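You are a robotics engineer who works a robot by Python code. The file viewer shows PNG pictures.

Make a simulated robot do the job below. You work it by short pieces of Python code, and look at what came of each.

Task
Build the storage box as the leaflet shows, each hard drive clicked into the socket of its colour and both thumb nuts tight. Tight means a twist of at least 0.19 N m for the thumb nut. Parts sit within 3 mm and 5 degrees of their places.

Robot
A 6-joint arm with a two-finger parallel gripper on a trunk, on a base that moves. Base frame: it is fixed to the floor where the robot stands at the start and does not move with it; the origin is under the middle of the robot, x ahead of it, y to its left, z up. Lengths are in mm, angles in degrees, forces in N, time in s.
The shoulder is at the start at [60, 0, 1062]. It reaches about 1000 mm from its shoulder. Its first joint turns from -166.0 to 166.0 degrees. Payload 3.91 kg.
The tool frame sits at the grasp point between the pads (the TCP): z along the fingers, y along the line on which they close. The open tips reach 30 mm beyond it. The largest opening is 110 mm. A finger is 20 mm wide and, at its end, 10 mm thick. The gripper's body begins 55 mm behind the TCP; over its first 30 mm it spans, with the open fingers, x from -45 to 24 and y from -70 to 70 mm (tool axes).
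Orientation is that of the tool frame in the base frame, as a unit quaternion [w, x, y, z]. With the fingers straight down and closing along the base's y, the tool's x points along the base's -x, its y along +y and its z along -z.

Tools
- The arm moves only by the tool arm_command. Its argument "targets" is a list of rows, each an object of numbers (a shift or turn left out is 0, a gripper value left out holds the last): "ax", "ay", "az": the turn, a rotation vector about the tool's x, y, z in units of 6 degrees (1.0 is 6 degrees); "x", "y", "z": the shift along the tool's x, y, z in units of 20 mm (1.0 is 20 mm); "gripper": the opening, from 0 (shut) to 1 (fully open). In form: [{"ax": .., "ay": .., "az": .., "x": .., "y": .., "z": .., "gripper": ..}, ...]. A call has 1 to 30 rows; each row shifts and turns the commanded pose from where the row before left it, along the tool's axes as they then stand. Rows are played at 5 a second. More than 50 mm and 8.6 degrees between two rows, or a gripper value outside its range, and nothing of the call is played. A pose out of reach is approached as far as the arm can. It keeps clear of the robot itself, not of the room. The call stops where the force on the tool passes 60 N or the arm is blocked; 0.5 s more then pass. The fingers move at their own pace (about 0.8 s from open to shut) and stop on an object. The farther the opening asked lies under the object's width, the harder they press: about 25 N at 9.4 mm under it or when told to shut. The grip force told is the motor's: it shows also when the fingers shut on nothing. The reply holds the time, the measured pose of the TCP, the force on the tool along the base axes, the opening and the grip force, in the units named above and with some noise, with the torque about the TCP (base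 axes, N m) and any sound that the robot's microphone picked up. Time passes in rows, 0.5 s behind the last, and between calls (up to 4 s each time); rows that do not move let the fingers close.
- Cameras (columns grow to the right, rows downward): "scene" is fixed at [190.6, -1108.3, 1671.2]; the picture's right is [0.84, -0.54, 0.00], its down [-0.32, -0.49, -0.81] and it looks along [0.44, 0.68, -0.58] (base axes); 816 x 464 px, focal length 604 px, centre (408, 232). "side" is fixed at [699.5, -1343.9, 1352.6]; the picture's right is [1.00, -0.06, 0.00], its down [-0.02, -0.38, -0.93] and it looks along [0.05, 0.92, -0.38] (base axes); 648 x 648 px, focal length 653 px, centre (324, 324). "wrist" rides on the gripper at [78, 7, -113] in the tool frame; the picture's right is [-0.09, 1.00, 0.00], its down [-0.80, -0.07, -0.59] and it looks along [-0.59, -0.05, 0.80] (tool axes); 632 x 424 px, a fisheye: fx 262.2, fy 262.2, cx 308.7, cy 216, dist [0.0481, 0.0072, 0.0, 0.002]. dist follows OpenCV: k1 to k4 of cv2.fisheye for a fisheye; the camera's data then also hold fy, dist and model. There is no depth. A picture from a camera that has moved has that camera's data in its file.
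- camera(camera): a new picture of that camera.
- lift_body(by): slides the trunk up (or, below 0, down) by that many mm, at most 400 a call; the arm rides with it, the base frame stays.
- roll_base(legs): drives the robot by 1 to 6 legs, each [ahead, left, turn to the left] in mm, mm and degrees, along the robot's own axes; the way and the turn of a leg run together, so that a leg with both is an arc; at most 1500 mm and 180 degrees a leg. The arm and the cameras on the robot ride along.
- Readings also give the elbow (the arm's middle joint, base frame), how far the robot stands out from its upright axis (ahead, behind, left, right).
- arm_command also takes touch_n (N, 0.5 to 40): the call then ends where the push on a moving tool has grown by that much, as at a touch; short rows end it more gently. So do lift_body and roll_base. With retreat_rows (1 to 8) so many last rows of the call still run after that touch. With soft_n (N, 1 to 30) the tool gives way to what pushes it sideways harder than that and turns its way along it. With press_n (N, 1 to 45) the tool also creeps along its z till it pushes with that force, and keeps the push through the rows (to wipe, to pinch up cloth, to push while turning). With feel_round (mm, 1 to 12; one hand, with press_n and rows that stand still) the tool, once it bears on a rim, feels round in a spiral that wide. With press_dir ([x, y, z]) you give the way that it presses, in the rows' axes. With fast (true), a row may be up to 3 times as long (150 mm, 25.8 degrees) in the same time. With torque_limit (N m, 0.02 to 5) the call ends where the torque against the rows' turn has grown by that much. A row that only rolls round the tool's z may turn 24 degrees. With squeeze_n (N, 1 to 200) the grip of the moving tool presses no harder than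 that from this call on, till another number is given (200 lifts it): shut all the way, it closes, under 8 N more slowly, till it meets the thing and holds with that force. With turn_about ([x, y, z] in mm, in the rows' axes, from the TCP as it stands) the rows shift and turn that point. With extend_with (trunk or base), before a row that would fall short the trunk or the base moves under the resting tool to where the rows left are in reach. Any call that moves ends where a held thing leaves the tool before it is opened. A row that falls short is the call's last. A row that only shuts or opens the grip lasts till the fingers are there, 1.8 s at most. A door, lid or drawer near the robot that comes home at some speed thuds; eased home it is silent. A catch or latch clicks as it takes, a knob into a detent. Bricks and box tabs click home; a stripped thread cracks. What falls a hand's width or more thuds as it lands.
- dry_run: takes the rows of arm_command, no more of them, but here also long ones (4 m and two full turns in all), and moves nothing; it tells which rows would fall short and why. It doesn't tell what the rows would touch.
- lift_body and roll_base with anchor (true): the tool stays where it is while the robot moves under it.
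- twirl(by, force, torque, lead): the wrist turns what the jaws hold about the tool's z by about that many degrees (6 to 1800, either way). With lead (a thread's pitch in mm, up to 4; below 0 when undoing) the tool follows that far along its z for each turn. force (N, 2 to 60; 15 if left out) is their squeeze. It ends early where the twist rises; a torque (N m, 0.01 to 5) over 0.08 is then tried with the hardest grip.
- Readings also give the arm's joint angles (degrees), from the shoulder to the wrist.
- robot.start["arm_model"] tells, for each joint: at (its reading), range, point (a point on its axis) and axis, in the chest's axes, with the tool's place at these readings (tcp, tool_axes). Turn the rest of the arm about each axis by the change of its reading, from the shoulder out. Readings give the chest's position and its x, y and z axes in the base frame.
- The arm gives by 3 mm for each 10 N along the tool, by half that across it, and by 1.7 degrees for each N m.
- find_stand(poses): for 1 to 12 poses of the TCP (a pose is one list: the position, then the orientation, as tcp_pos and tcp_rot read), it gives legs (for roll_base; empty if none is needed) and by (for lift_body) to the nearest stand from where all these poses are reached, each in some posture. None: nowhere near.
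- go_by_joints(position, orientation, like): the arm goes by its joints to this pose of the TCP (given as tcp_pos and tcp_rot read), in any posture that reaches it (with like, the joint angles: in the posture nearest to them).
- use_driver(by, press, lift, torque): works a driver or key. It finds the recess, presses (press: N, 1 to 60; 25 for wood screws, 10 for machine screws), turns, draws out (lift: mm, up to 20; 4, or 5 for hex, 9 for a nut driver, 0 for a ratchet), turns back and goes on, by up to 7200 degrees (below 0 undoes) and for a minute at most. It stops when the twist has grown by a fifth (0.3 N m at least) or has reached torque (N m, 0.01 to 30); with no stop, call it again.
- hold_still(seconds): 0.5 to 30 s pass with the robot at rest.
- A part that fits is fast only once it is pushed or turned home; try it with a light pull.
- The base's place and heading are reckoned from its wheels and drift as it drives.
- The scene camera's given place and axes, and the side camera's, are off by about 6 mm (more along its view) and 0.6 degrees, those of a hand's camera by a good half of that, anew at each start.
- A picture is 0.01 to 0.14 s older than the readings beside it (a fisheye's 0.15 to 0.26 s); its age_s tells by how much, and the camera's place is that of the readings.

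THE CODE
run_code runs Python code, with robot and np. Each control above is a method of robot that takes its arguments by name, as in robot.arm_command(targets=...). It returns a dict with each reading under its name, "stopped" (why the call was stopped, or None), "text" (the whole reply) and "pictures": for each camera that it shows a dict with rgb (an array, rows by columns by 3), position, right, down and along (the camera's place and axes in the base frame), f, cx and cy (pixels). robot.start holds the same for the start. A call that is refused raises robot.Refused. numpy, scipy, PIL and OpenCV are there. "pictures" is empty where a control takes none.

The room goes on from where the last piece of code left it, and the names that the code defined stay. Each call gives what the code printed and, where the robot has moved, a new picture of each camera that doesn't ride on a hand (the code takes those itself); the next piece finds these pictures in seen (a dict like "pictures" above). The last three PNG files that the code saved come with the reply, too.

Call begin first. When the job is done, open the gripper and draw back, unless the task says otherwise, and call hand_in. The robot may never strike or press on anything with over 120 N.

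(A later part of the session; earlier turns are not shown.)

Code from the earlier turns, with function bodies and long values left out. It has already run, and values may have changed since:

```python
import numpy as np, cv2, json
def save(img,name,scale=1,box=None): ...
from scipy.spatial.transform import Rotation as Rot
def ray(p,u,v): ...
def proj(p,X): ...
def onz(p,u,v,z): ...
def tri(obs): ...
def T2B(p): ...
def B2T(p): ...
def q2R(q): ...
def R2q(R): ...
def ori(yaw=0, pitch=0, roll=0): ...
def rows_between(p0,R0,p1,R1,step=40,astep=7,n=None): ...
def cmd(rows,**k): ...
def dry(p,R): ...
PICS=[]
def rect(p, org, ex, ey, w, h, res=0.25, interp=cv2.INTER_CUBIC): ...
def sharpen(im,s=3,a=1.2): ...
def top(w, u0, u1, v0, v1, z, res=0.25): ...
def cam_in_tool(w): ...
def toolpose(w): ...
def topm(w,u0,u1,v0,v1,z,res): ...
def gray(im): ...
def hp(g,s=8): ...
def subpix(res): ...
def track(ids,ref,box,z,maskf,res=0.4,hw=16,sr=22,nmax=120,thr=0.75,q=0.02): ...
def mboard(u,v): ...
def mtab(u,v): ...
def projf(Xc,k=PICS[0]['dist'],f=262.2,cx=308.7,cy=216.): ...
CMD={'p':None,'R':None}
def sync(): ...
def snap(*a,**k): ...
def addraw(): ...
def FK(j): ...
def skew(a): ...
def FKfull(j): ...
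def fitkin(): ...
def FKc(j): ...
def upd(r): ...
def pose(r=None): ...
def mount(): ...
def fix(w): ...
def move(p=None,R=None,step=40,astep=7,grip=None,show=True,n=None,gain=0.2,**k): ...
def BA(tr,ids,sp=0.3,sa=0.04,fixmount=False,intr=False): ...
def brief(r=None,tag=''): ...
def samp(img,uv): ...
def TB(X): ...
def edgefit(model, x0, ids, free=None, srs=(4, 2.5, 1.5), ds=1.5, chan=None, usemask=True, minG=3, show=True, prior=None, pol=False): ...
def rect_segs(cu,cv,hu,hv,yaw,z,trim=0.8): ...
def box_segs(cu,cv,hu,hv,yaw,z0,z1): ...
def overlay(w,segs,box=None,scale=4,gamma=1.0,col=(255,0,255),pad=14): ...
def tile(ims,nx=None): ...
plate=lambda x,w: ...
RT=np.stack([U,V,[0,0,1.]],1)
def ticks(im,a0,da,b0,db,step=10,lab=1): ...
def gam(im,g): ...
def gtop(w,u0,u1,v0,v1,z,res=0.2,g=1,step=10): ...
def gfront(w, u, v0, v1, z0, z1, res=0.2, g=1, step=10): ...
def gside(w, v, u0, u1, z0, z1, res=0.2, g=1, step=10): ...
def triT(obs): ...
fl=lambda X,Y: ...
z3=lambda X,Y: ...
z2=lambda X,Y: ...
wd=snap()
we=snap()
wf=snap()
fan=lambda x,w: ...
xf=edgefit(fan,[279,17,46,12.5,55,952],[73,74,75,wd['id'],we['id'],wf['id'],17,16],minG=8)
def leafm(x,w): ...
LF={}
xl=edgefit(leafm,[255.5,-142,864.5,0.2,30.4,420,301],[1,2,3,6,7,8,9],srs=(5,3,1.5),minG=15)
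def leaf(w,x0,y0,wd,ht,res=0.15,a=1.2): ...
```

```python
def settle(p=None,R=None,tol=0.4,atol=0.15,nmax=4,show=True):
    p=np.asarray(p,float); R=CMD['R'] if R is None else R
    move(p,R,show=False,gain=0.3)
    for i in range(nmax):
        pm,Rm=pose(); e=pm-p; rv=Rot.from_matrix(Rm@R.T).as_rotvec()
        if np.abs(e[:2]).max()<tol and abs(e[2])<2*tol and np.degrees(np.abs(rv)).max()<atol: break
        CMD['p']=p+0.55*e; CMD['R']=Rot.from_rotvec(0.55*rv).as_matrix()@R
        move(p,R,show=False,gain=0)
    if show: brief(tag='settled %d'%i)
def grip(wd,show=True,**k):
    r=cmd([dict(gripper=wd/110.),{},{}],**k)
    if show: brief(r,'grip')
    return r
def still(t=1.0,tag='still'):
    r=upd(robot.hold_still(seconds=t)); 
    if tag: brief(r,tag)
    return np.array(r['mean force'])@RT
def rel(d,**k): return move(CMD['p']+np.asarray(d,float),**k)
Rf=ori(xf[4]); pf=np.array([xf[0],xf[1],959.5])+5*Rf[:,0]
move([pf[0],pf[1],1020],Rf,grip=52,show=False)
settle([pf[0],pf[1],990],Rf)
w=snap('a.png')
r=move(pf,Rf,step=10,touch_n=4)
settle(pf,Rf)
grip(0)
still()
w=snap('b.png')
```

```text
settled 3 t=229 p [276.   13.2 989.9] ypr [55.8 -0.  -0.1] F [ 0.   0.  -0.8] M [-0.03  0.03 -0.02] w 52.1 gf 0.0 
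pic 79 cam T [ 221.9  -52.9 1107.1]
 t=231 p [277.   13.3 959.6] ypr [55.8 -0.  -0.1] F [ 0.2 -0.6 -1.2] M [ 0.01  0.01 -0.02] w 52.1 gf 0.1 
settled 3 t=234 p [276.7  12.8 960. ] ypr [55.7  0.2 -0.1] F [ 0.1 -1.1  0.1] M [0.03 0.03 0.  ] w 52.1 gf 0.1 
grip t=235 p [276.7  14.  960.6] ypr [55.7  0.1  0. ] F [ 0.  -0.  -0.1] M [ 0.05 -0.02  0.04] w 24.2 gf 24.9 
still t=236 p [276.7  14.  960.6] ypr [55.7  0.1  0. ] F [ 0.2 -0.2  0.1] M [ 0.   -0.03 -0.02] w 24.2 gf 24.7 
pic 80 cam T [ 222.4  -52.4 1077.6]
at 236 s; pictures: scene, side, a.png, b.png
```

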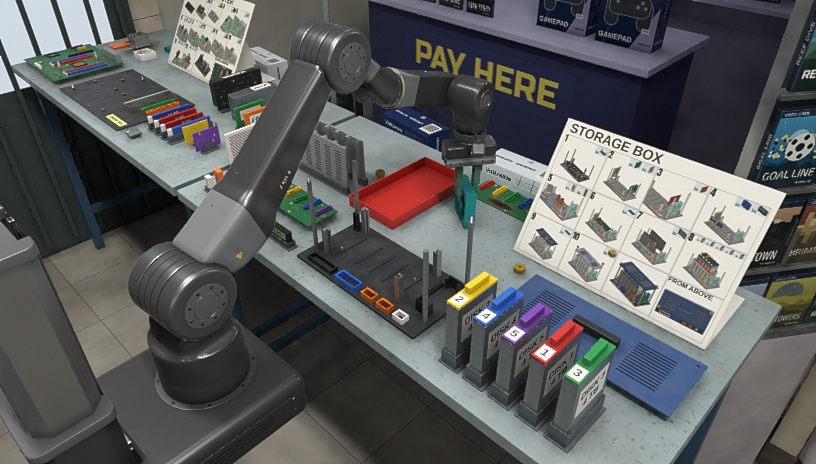

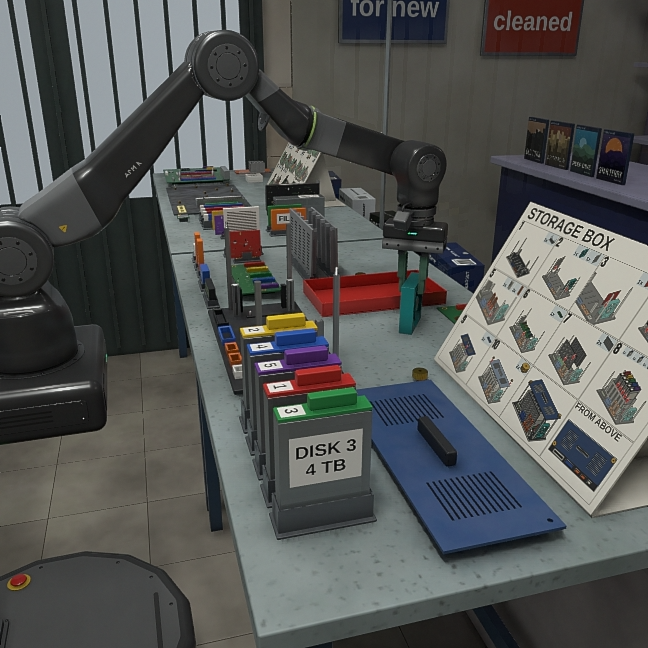

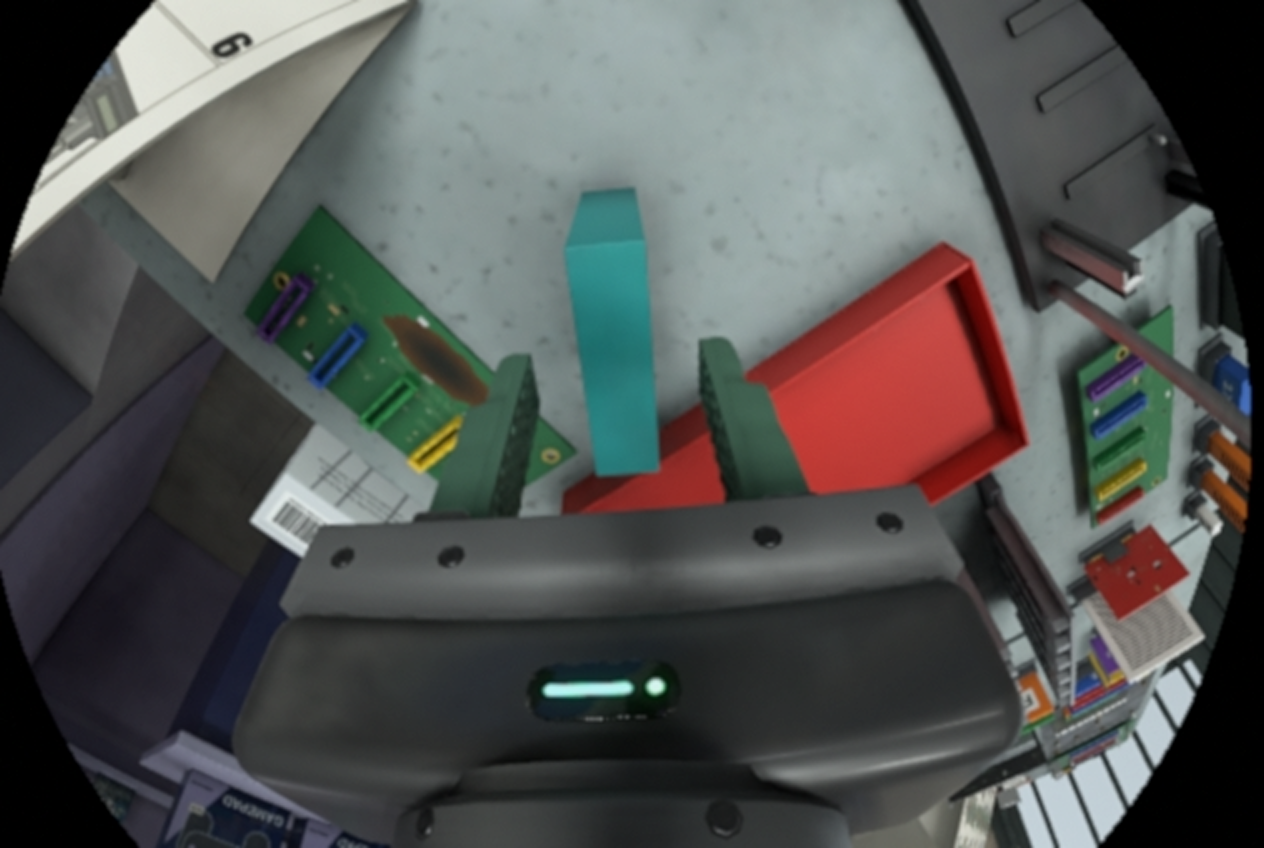

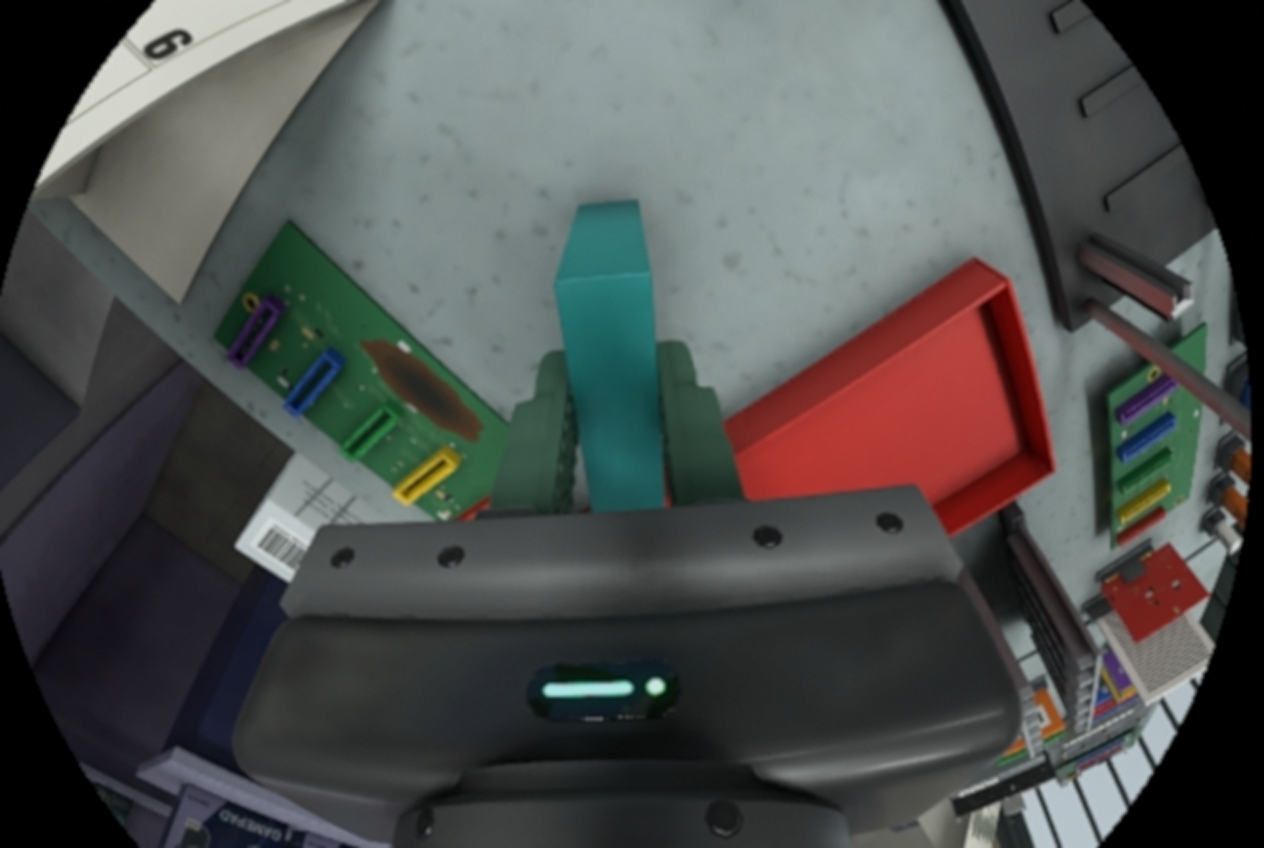

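```python
def Rz(a): return Rot.from_euler('z',a,degrees=True).as_matrix()
HELD={}
def attach(c,yaw=0):
    p,R=pose(); HELD['c']=R.T@(np.asarray(c,float)-p); HELD['R']=R.T@Rz(yaw)
def hpose(x,w):
    # part pose in T for picture w, with correction x (shift in part axes, turn in deg about the TCP)
    R=w['tR']@HELD['R']; Q=Rot.from_rotvec(np.radians(x[3:6])).as_matrix()
    return w['tp']+R@(Q@(HELD['R'].T@HELD['c'])+x[:3]), R@Q
def hsegs(segs,x,w):
    c,R=hpose(np.asarray(x,float),w); return [(c+R@np.asarray(s_[0],float),c+R@np.asarray(s_[1],float))+tuple(s_[2:]) for s_ in segs]
def happly(x):
    x=np.asarray(x,float); Q=Rot.from_rotvec(np.radians(x[3:6])).as_matrix()
    HELD['c']=HELD['R']@(Q@(HELD['R'].T@HELD['c'])+x[:3]); HELD['R']=HELD['R']@Q
def tool_for(c,yaw=0):
    R=Rz(yaw)@HELD['R'].T; return np.asarray(c,float)-R@HELD['c'],R
def held_now():
    p,R=pose(); return p+R@HELD['c'],np.degrees(Rot.from_matrix(R@HELD['R']).as_rotvec())
attach([xf[0],xf[1],860.5],xf[4])   # part origin: middle of its underside
print(HELD)
rel([0,0,15],step=8,show=False); still()
rel([0,0,85],show=False)
move([200,0,1060],ori(0),show=False); w1=snap()
H=91.0;a=45.9;b=12.45
fs=[([-a,-b+1,0],[-a,b-1,0]),([-a,-b+1,H],[-a,b-1,H]),([-a,-b,5],[-a,-b,H-5]),([-a,b,5],[-a,b,H-5]),([-a+1,-b,H],[-25,-b,H]),([-a+1,b,H],[-25,b,H])]
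xh=edgefit(lambda x,w:hsegs(fs,x,w),np.zeros(6),[w1['id']],free=[0,1,2,3,4],usemask=False,srs=(2.5,1.5))
xh0=edgefit(lambda x,w:hsegs(fs,x,w),np.zeros(6),[80],free=[0,1,2,3,4],usemask=False,srs=(2.5,1.5))
move([10,-20,1060],ori(0),show=False)
p,R=tool_for([15.2,-142,940]); move([p[0],p[1],1060],R,step=25,show=False); settle(p,R); w2=snap()
save(tile([overlay(w1,hsegs(box_segs(0,0,a,b,0,0,H),np.zeros(6),w1),(240,60,380,260),5),overlay(w2,hsegs(box_segs(0,0,a,b,0,0,H),np.zeros(6),w2)+rect_segs(15.2,-142,46,12.5,0,899,0),(240,60,380,260),5,0.6)]),'a.png')
```

```text
{'c': array([ -4.21,   0.07, 100.1 ]), 'R': array([[-1., -0., -0.],
       [-0.,  1.,  0.],
       [ 0.,  0., -1.]])}
still t=238 p [276.3  13.9 974. ] ypr [55.7  0.1  0. ] F [ 0.1  0.  -1.2] M [-0.   -0.02  0.01] w 24.2 gf 24.2 
pic 81 cam T [ 114.4    5.7 1177.7]
fit [ 2.03 -0.13 -2.74  0.32  0.04  0.  ] n 167 med 0.1
fit [ 2.03 -0.19 -3.32  0.34  0.07  0.  ] n 169 med 0.1
settled 3 t=247 p [  10.1 -142.8 1040.1] ypr [-0.1 -0.   0.2] F [ 0.8 -0.3 -1.5] M [-0.01 -0.03  0.01] w 24.2 gf 24.8 
pic 82 cam T [ -75.  -135.6 1157.3]
at 248 s; pictures: scene, side, a.png
```

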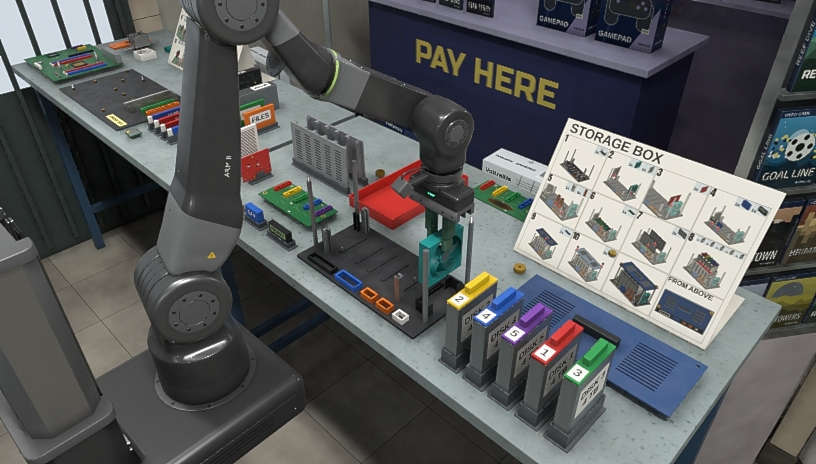

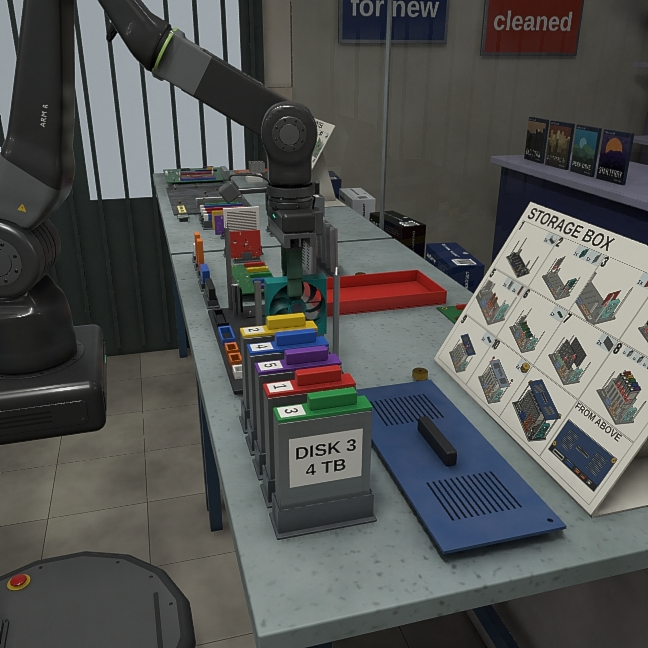

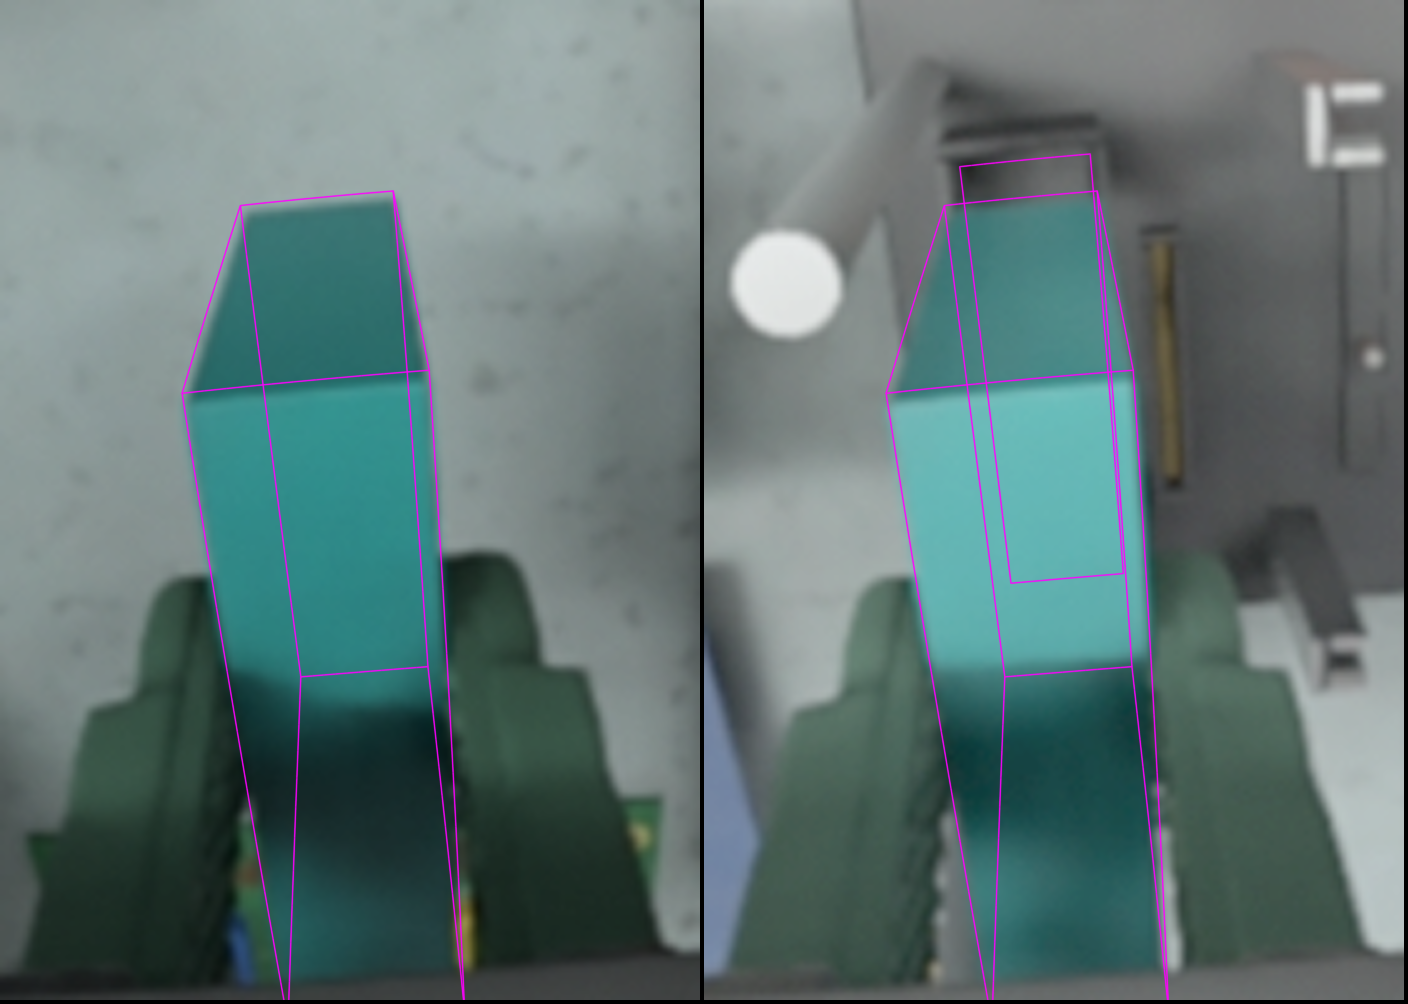

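```python
xh=edgefit(lambda x,w:hsegs(fs,x,w),np.zeros(6),[81,82],free=[0,1,3,4],usemask=False,srs=(2.5,1.5))
edgefit(fan,xf,[79],free=[0,1,4],usemask=False)
happly(xh)
p,R=tool_for([15.2,-142,904]); move(p,R,step=10,touch_n=4,show=False); settle(p,R); w2=snap(); print(held_now())
save(overlay(w2,hsegs(box_segs(0,0,a,b,0,0,H),np.zeros(6),w2)[:1]+rect_segs(15.2,-142,46,12.5,0,899,0),(240,60,380,200),7,0.6),'a.png')
p,R=tool_for([15.2,-142,890]); r=move(p,R,step=1.5,touch_n=4); print(held_now()); still()
```

```text
fit [ 1.16 -0.04  0.    0.27 -0.79  0.  ] n 314 med 0.13
fit [279.11  17.59  45.86  12.42  55.71 951.23] n 145 med 0.12
settled 3 t=252 p [   8.9 -142.2 1003.6] ypr [-0.1 -1.  -0.4] F [-0.2 -0.1 -1.5] M [-0.01  0.01  0.  ] w 24.2 gf 24.9 
pic 83 cam T [ -74.2 -133.9 1122.1]
(array([  13.93, -142.36,  903.43]), array([-0.12,  0.3 , -0.14]))
 t=255 p [   9.7 -143.3  998.2] ypr [-0.1 -0.5 -0.3] F [ 1.2 -0.2 -1. ] M [ 0.03 -0.11  0.02] w 24.2 gf 25.8 ['stopped in row 6: TOUCH']
(array([  15.45, -143.3 ,  898.12]), array([-0.04, -0.12, -0.15]))
still t=256 p [   8.7 -142.6  997.7] ypr [-0.  -0.5 -0.4] F [ 1.9  0.  -1.1] M [-0.02 -0.24  0.03] w 24.2 gf 24.4
at 256 s; pictures: scene, side, a.png
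```

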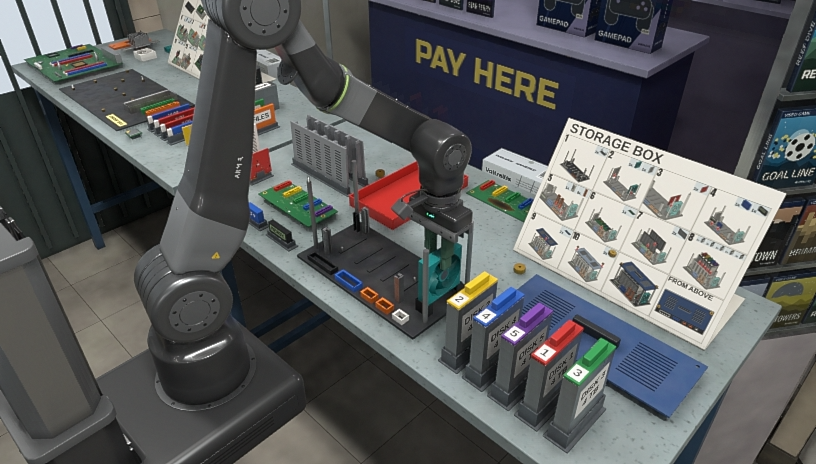

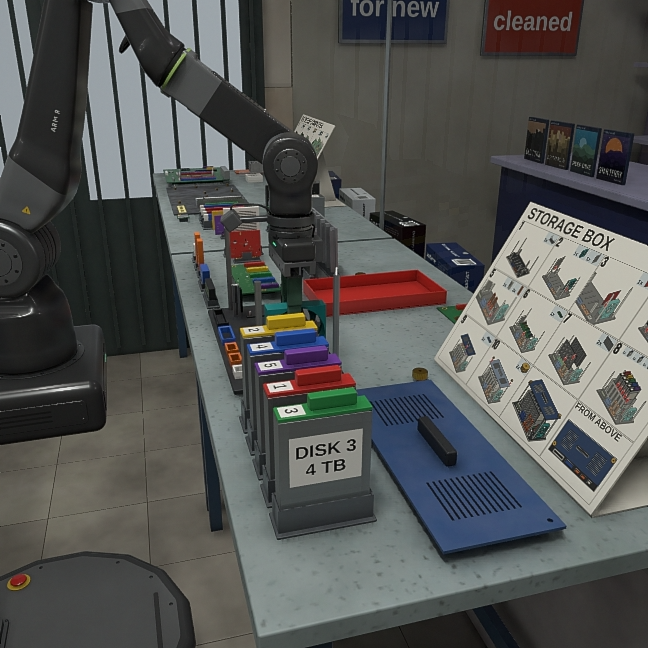

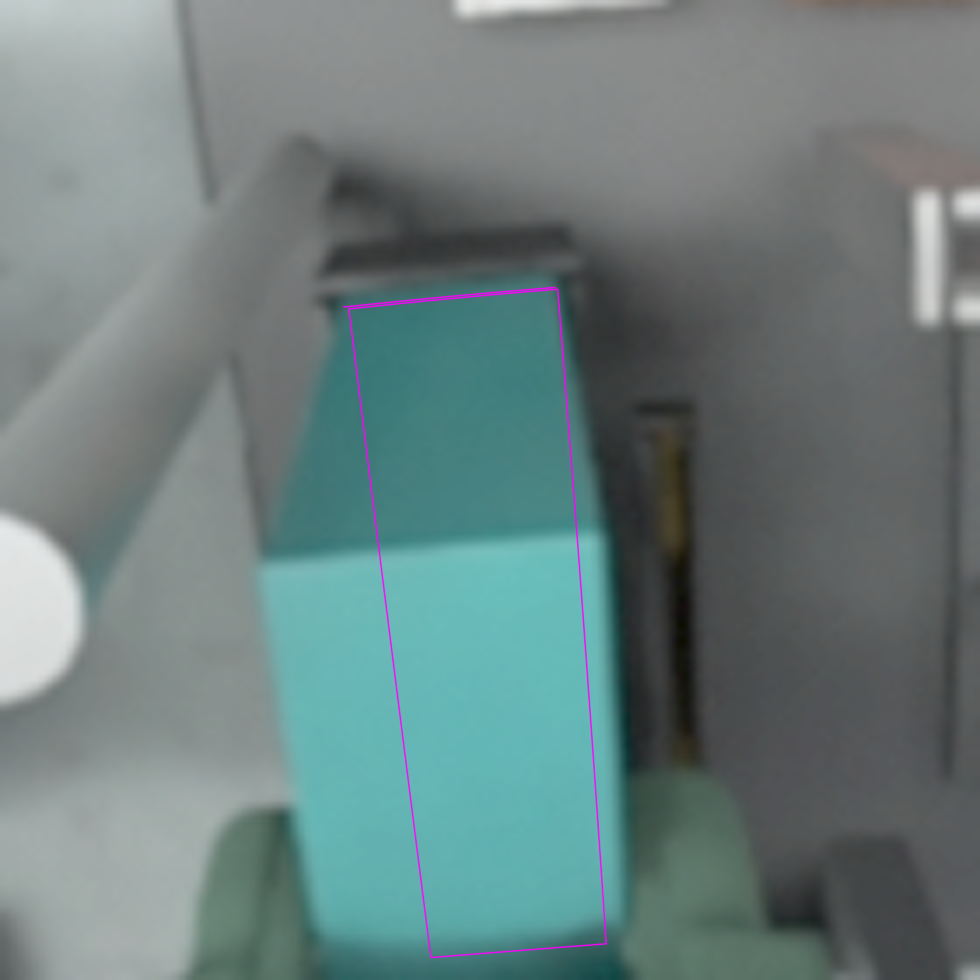

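```python
rel([0,0,6],show=False); w3=snap()
HELD['R']=np.diag([-1.,1,-1]); HELD['c']=np.array([-4.21,0.07,100.1])
xh=edgefit(lambda x,w:hsegs(fs,x,w),np.zeros(6),[81],free=[0,1,3,4],usemask=False,srs=(2.5,1.5))
happly([0.9,-0.05,0,0.27,0,0])
p,R=tool_for([15.2,-142,904]); settle(p,R); w2=snap(); print(held_now())
save(overlay(w2,hsegs(box_segs(0,0,a,b,0,0,H),np.zeros(6),w2)[:1]+hsegs(box_segs(0,0,a,b,0,0,H),np.zeros(6),w2)[4:5],(240,60,380,200),7,0.6),'a.png')
p,R=tool_for([15.2,-142,890]); r=move(p,R,step=1.5,touch_n=4); print(held_now()); still()
```

```text
pic 84 cam T [ -74.2 -134.4 1121.7]
fit [ 1.37  0.01  0.    0.2  -0.74  0.  ] n 167 med 0.11
settled 3 t=259 p [  10.5 -141.7 1004. ] ypr [ 0.   0.1 -0.6] F [-0.1  0.1 -0.7] M [-0.02  0.01  0.  ] w 24.2 gf 25.9 
pic 85 cam T [ -74.7 -133.2 1121. ]
(array([  15.82, -142.73,  903.98]), array([-0.42, -0.09, -0.02]))
 t=262 p [  10.1 -141.4  999.3] ypr [-0.1  0.1 -0.8] F [ 0.5  0.2 -0.5] M [-0.09  0.03  0.  ] w 24.2 gf 24.7 ['stopped in row 6: TOUCH']
(array([  15.33, -142.26,  899.26]), array([-0.49, -0.08, -0.05]))
still t=262 p [  10.1 -141.4  999.3] ypr [-0.1  0.1 -0.8] F [ 0.2 -0.7 -1. ] M [-0.04  0.02  0.01] w 24.2 gf 25.0
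at 262 s; pictures: scene, side, a.png
```

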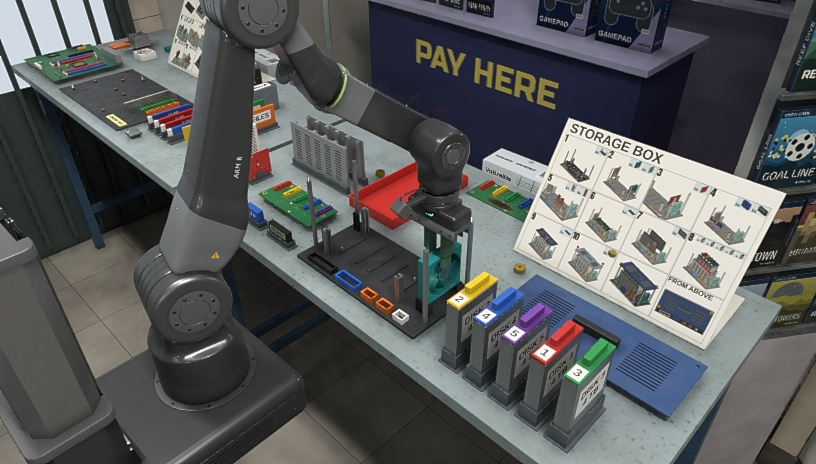

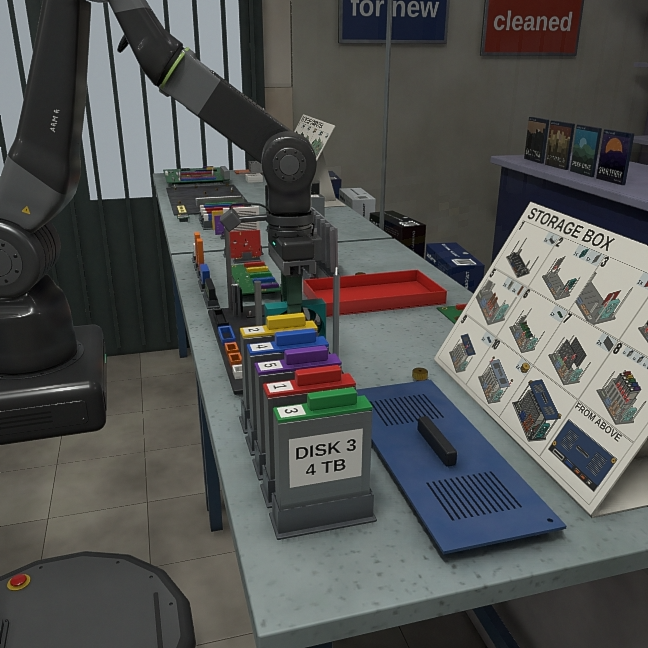

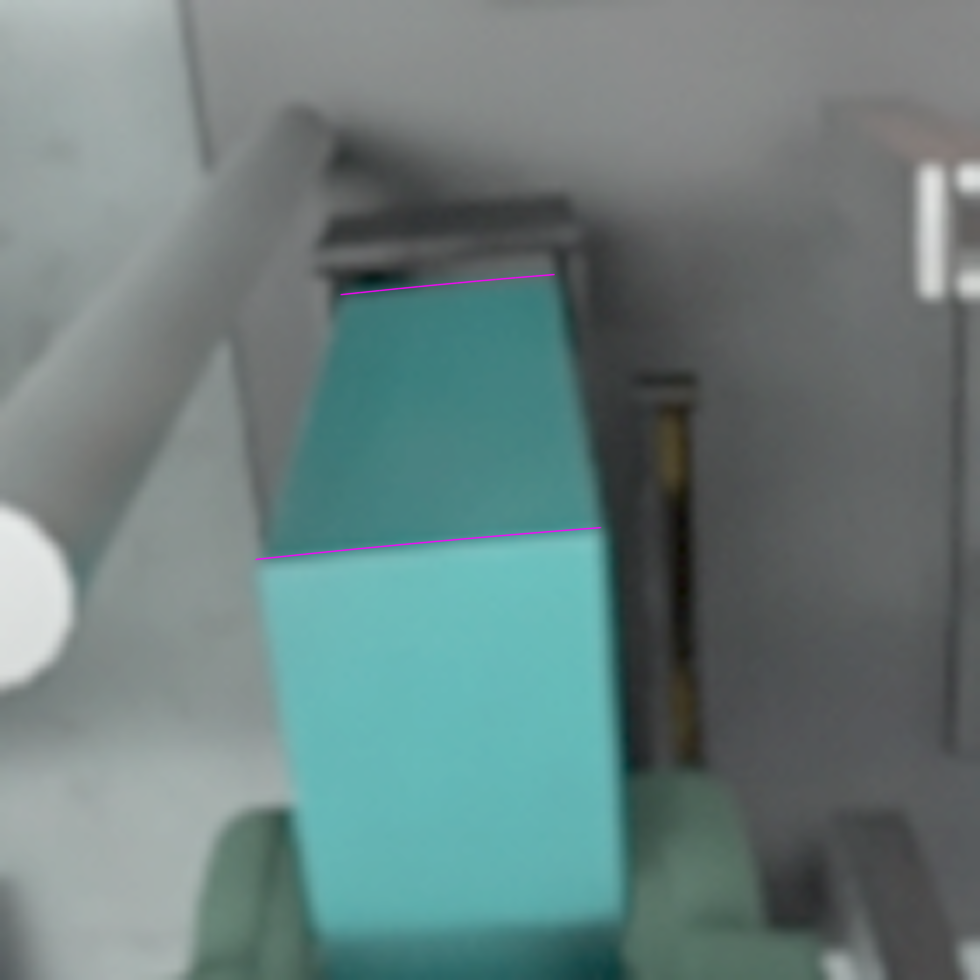

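```python
def ft(n=3,tag='ft'):
    Fs=[];Ms=[]
    for i in range(n):
        r=upd(robot.hold_still(seconds=0.5)); Fs.append(np.array(r['mean force'])@RT); Ms.append(np.array(r['torque'])@RT)
    F,M=np.mean(Fs,0),np.mean(Ms,0)
    if tag: print(tag,'F',F.round(1),'M',M.round(3),'held',held_now()[0].round(1),held_now()[1].round(2))
    return F,M
rel([0,0,-1.5]); ft()
rel([0,0,-1.0]); ft()
w=snap(); save(gam(w['rgb'],0.6),'a.png',10,(260,70,360,150))
```

```text
t=263 p [   9.1 -141.7  996.9] ypr [-0.  -0.  -0.7] F [-0.2 -0.3 -1.1] M [-0.   -0.01  0.01] w 24.2 gf 24.8 
ft F [ 0.1  0.1 -0.8] M [-0.01  0.03  0.  ] held [  14.2 -142.3  896.8] [-0.39  0.01 -0.01]
 t=265 p [   9.3 -141.7  996.1] ypr [-0.1 -0.  -0.7] F [ 0.  -0.9 -0.4] M [-0.05  0.03  0.03] w 24.2 gf 25.2 
ft F [ 0.2 -0.4 -0.9] M [-0.04 -0.03  0.04] held [  15.5 -142.3  896.9] [-0.5  -0.17  0.05]
pic 86 cam T [ -75.4 -132.5 1113.7]
at 267 s; pictures: scene, side, a.png
```

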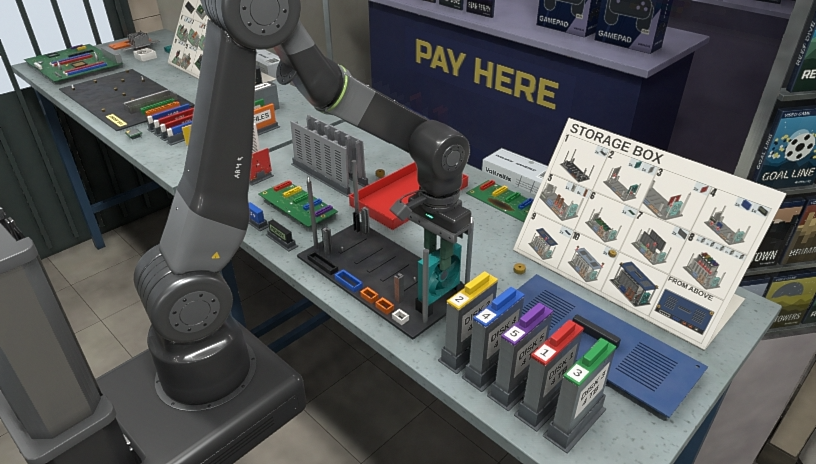

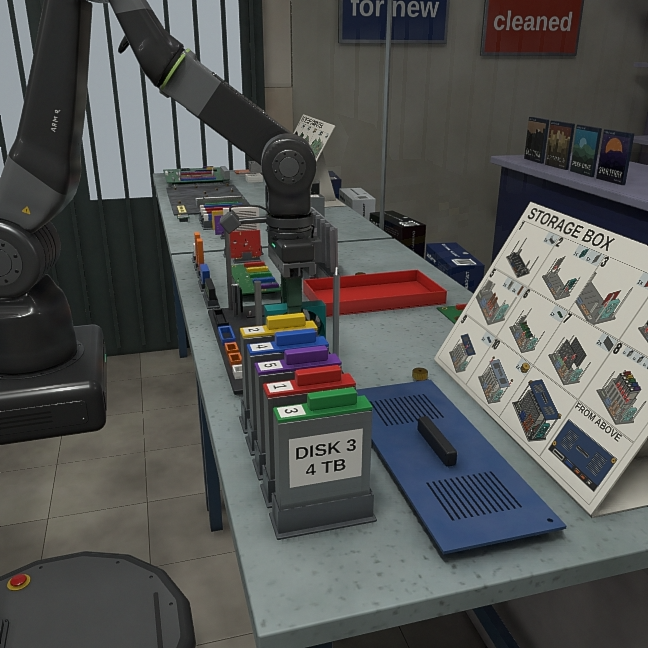

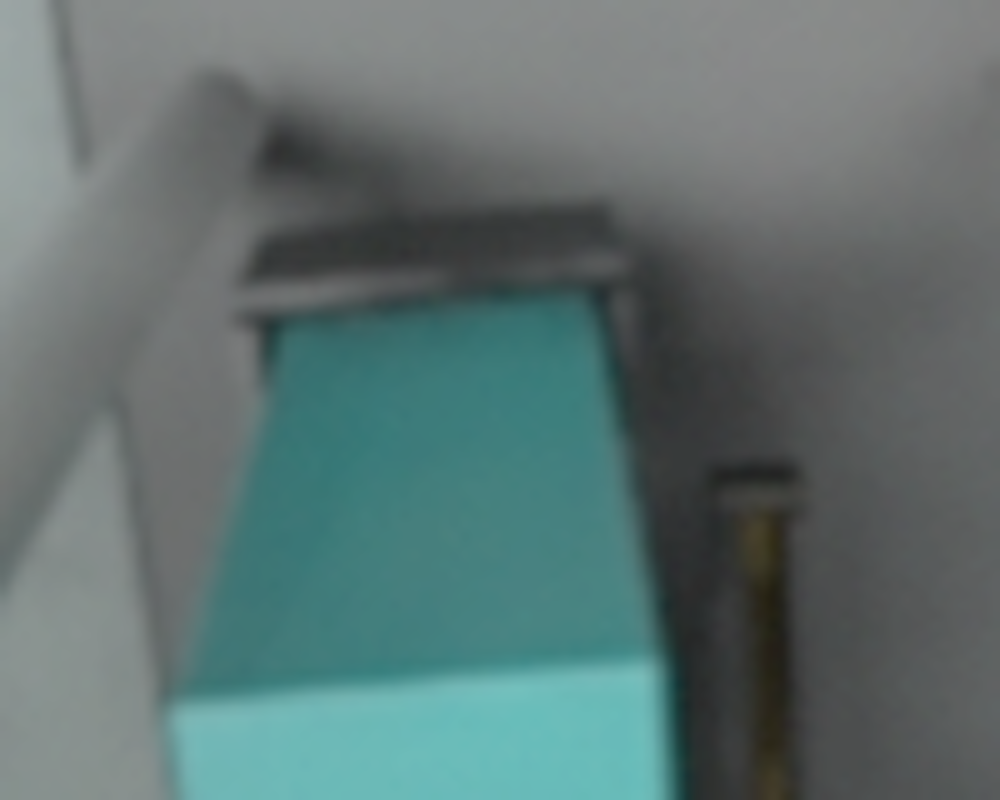

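```python
happly([0,0,0,-0.15,0,0])
p,R=tool_for([15.2,-142.1,893]); r=move(p,R,step=1.5,touch_n=8); ft(1)
p,R=tool_for([15.2,-142.1,862]); r=move(p,R,step=2,touch_n=8); ft(2)
```

```text
t=268 p [   9.9 -142.1  993.3] ypr [-0.   0.  -0.1] F [ 0.3 -0.3 -0.8] M [-0.09  0.02  0.  ] w 24.2 gf 24.9 
ft F [-0.2 -0.5 -1.1] M [-0.06  0.04  0.  ] held [  15.  -142.5  893.3] [-0.05  0.01  0.03]
 t=272 p [   9.6 -142.3  972.2] ypr [ 0.  -0.  -0.2] F [-0.1 -0.1 -0.4] M [-0.07  0.02 -0.01] w 24.2 gf 25.3 ['stopped in row 14: TOUCH']
ft F [-0.6 -0.9 -0.7] M [-0.08  0.02  0.01] held [  14.2 -142.3  872. ] [-0.02  0.11  0.04]
at 273 s; pictures: scene, side
```

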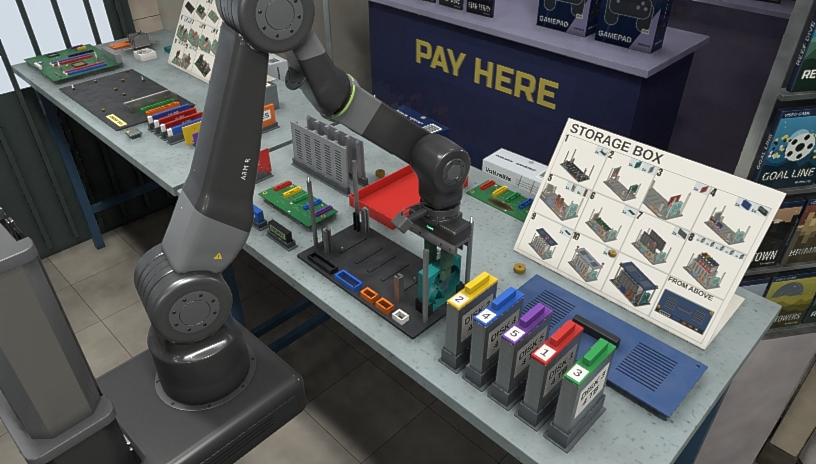

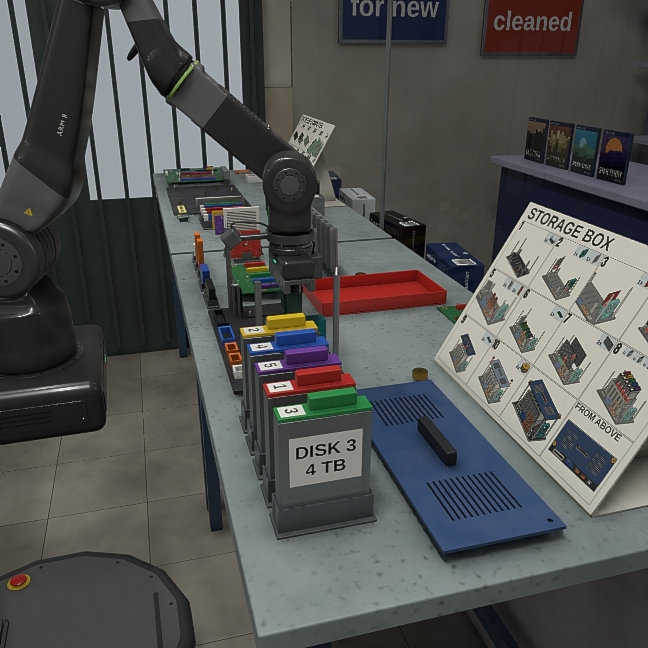

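```python
for i in range(6):
    r=rel([0,0,-1.5],gain=0); F,M=ft(1)
    if F[2]>14 or r['stopped']: break
```

```text
t=274 p [  10.1 -142.7  972.1] ypr [ 0.  -0.1  0. ] F [-3.8  1.1  3.6] M [ 0.01 -0.    0.02] w 24.2 gf 25.9 
ft F [-2.6  0.4  3.5] M [-0.02 -0.01  0.01] held [  15.6 -142.5  872. ] [ 0.11 -0.02  0.  ]
 t=274 p [  10.5 -142.7  972.1] ypr [-0.1  0.  -0. ] F [-4.9 -1.1  7.2] M [-0.07 -0.02 -0.03] w 24.2 gf 25.2 
ft F [-4.4 -0.3  6. ] M [-0.07  0.01 -0.01] held [  15.9 -142.2  872. ] [0.03 0.   0.07]
 t=275 p [  10.5 -142.7  972.1] ypr [-0.1  0.  -0. ] F [-2.8 -0.   9.9] M [0.05 0.03 0.02] w 24.2 gf 25.0 
ft F [-3.2  0.6  8.8] M [-0.03  0.03 -0.02] held [  15.6 -142.5  872. ] [ 0.11 -0.02  0.  ]
!! off by [ 0.7 -0.4  5.2] [ 0.2  0.1 -0. ]
 t=276 p [  10.3 -142.7  971.3] ypr [ 0.  -0.1  0. ] F [-2.9  1.2 13.9] M [-0.    0.07  0.02] w 24.2 gf 24.9 
ft F [-3.3  1.  13.8] M [0.01 0.1  0.01] held [  15.3 -142.5  871.2] [0.13 0.08 0.1 ]
!! off by [ 1.5 -0.5  7.1] [ 0.1 -0.   0.1]
 t=277 p [  11.1 -142.9  971.7] ypr [ 0.1  0.  -0. ] F [-2.2  1.1 17.3] M [0.04 0.07 0.03] w 24.2 gf 25.5 
ft F [-3.8  1.4 16. ] M [ 0.04  0.11 -0.01] held [  16.3 -142.7  871.6] [ 0.11 -0.01  0.1 ]
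at 278 s; pictures: scene, side
```

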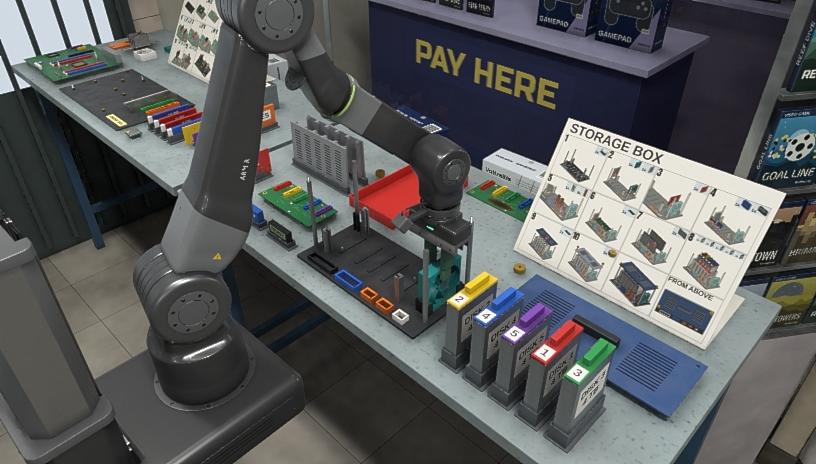

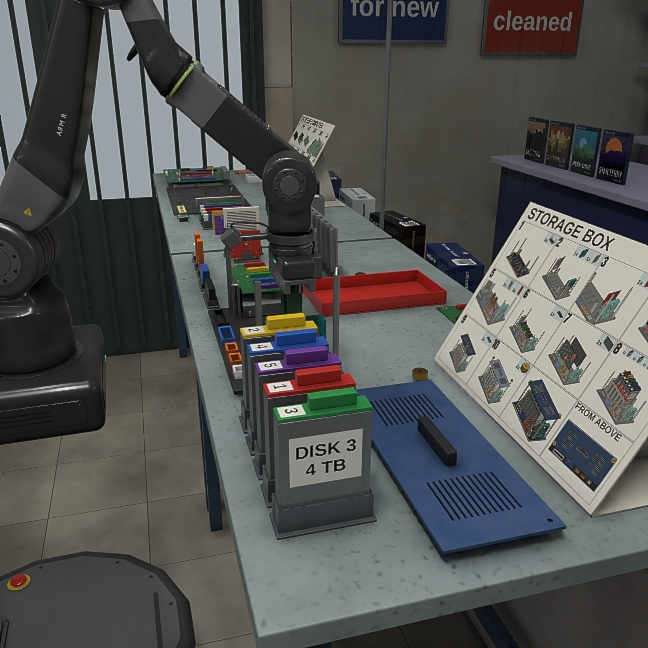

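```python
rel([-0.5,0,0],gain=0,show=False)
for i in range(4):
    r=rel([0,0,-1.5],gain=0); F,M=ft(1)
    if F[2]>25 or r['stopped']: break
p,R=pose(); move([CMD['p'][0],CMD['p'][1],p[2]-0.5],gain=0); ft(1)
w=snap(); save(overlay(w,hsegs(box_segs(0,0,a,b,0,0,H),np.zeros(6),w)[4:5],(200,40,420,200),6,0.6),'a.png')
```

```text
!! off by [ 1.7 -0.5  7.4] [ 0.1 -0.1  0.1]
!! off by [ 1.5 -0.7  8.2] [ 0.1 -0.   0. ]
 t=278 p [  10.7 -143.1  971.4] ypr [ 0.1 -0.  -0.1] F [-2.9 -0.3 19.1] M [-0.06  0.17  0.01] w 24.2 gf 24.7 
ft F [-1.1 -0.3 18.7] M [-0.    0.13 -0.05] held [  15.8 -143.   871.3] [ 0.03  0.   -0.03]
!! off by [ 1.3 -1.2  9.7] [ 0.1 -0.  -0. ]
 t=279 p [  10.4 -143.5  971.3] ypr [ 0.  0. -0.] F [-1.   0.6 24.5] M [ 0.07  0.24 -0.01] w 24.2 gf 25.1 
ft F [-0.1  0.8 23.6] M [ 0.07  0.2  -0.01] held [  15.8 -142.6  871.2] [ 0.11 -0.01  0.1 ]
!! off by [ 1.4 -0.7 10.5] [ 0.1  0.1 -0.1]
 t=280 p [  10.5 -143.   970.6] ypr [-0.  -0.1 -0.1] F [-1.4 -0.2 29. ] M [ 0.03  0.23 -0.03] w 24.2 gf 25.4 
ft F [-1.6 -0.4 27.8] M [0.01 0.2  0.  ] held [  16.8 -143.2  871.7] [ 0.01 -0.1  -0.03]
 t=282 p [  10.  -143.4  972.8] ypr [ 0.  0. -0.] F [-0.7 -0.   0.7] M [-0.06 -0.04 -0.02] w 24.2 gf 24.4 
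ft F [-1.  -0.2  0.6] M [-0.06 -0.01 -0.01] held [  15.4 -142.9  872.4] [ 0.01 -0.1  -0.03]
pic 87 cam T [ -75.1 -135.3 1089.5]
at 283 s; pictures: scene, side, a.png
```

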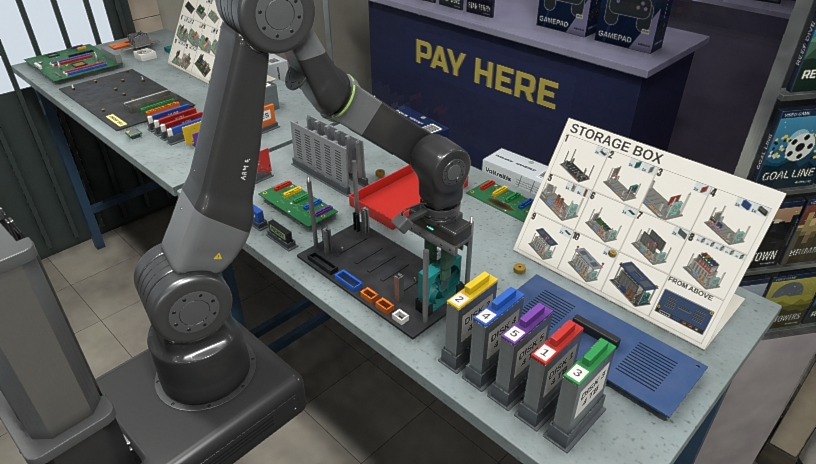

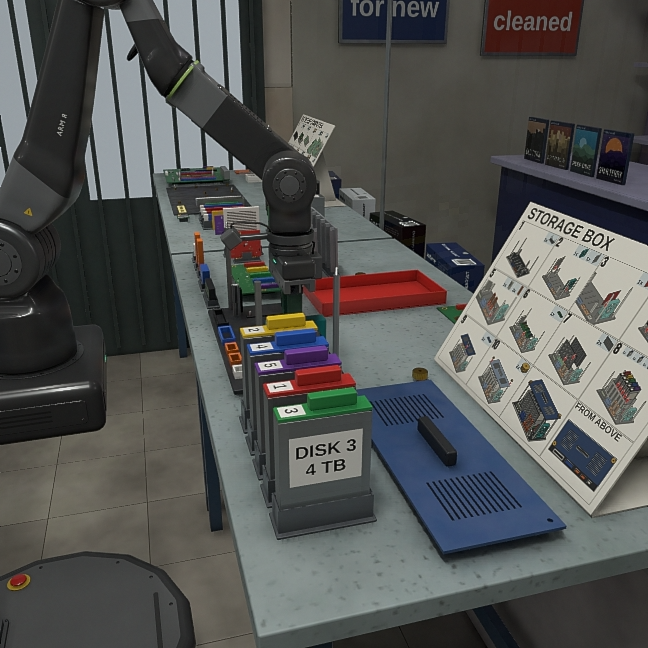

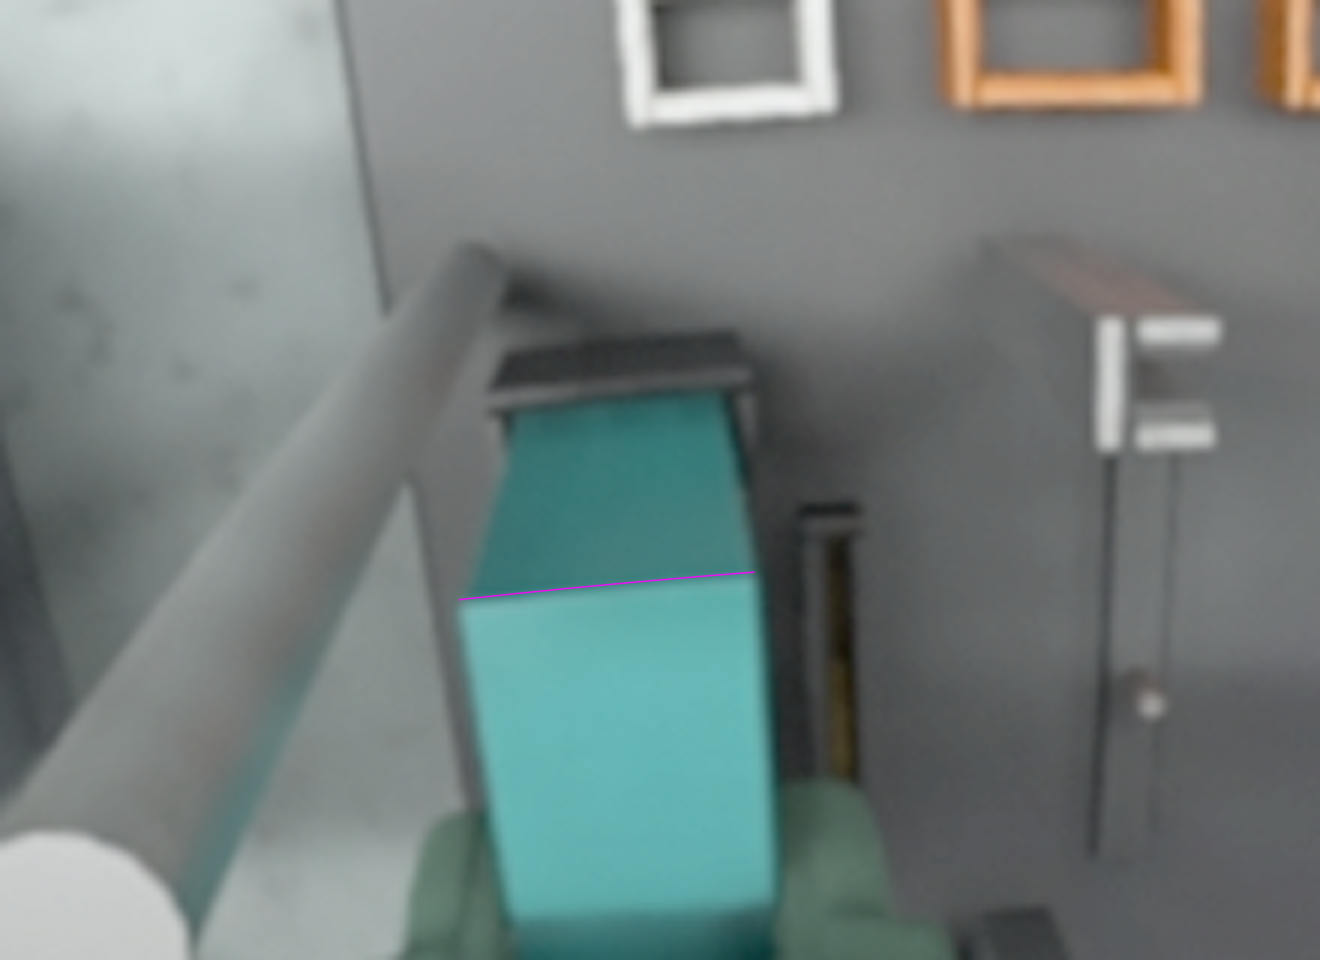

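```python
grip(45); sync()
rel([0,0,40],step=15,show=False); w1=snap()
move([15,-100,1030],ori(0),show=False)
move([15,-4,1030],ori(0),grip=0,show=False)
move([-40,-4,960],ori(0),show=False)
move([-40,-4,910],ori(0),step=15,show=False)
r=move([-40,-4,890],step=1.5,touch_n=2.5); rel([0,0,-1],gain=0); still(); rel([0,0,-1],gain=0); still()
move([-40,-4,1000],grip=110,show=False)
move([15,0,1010],ori(-90),show=False)
move([15,-50,985],ori(-90,25)); wa=snap()
save(gside(wa,-129.6,-45,75,855,975,0.12,0.6),'a.png')
move([15,0,1010],ori(-90),show=False)
move([15,0,1030],ori(0),show=False)
```

```text
grip t=284 p [  10.  -142.6  971.6] ypr [-0.1  0.  -0. ] F [-0.2 -0.1  0.1] M [-0.01 -0.03  0.01] w 45.4 gf 0.0 
pic 88 cam T [ -76.1 -134.1 1128.7]
 t=292 p [-40.2  -3.8 901.9] ypr [ 0.3 -0.   0.2] F [-0.3 -1.   0.5] M [-0.01  0.02 -0.03] w 0.0 gf 17.6 ['stopped in row 8: TOUCH']
 t=292 p [-40.3  -4.4 901.9] ypr [ 0.3 -0.   0.2] F [-0.5  2.   1.3] M [ 0.06  0.04 -0.02] w 0.0 gf 17.0 
still t=294 p [-40.4  -4.3 901.8] ypr [ 0.3 -0.   0.2] F [-0.3  1.   1.5] M [0.02 0.02 0.04] w 0.0 gf 17.6 
 t=294 p [-40.4  -4.3 901.8] ypr [ 0.3 -0.   0.2] F [0.4 2.3 5.8] M [ 0.03  0.01 -0.06] w 0.0 gf 17.5 
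still t=295 p [-40.4  -4.3 901.8] ypr [ 0.3 -0.   0.2] F [-0.1  2.3  6.9] M [ 0.    0.05 -0.03] w 0.0 gf 17.0 
 t=300 p [ 15.5 -50.7 984.7] ypr [-90.   25.   -0.2] F [-0.4 -0.2  1. ] M [0.   0.   0.01] w 109.8 gf 0.0 
pic 89 cam T [  23.4   76.  1054.7]
at 305 s; pictures: scene, side, a.png
```

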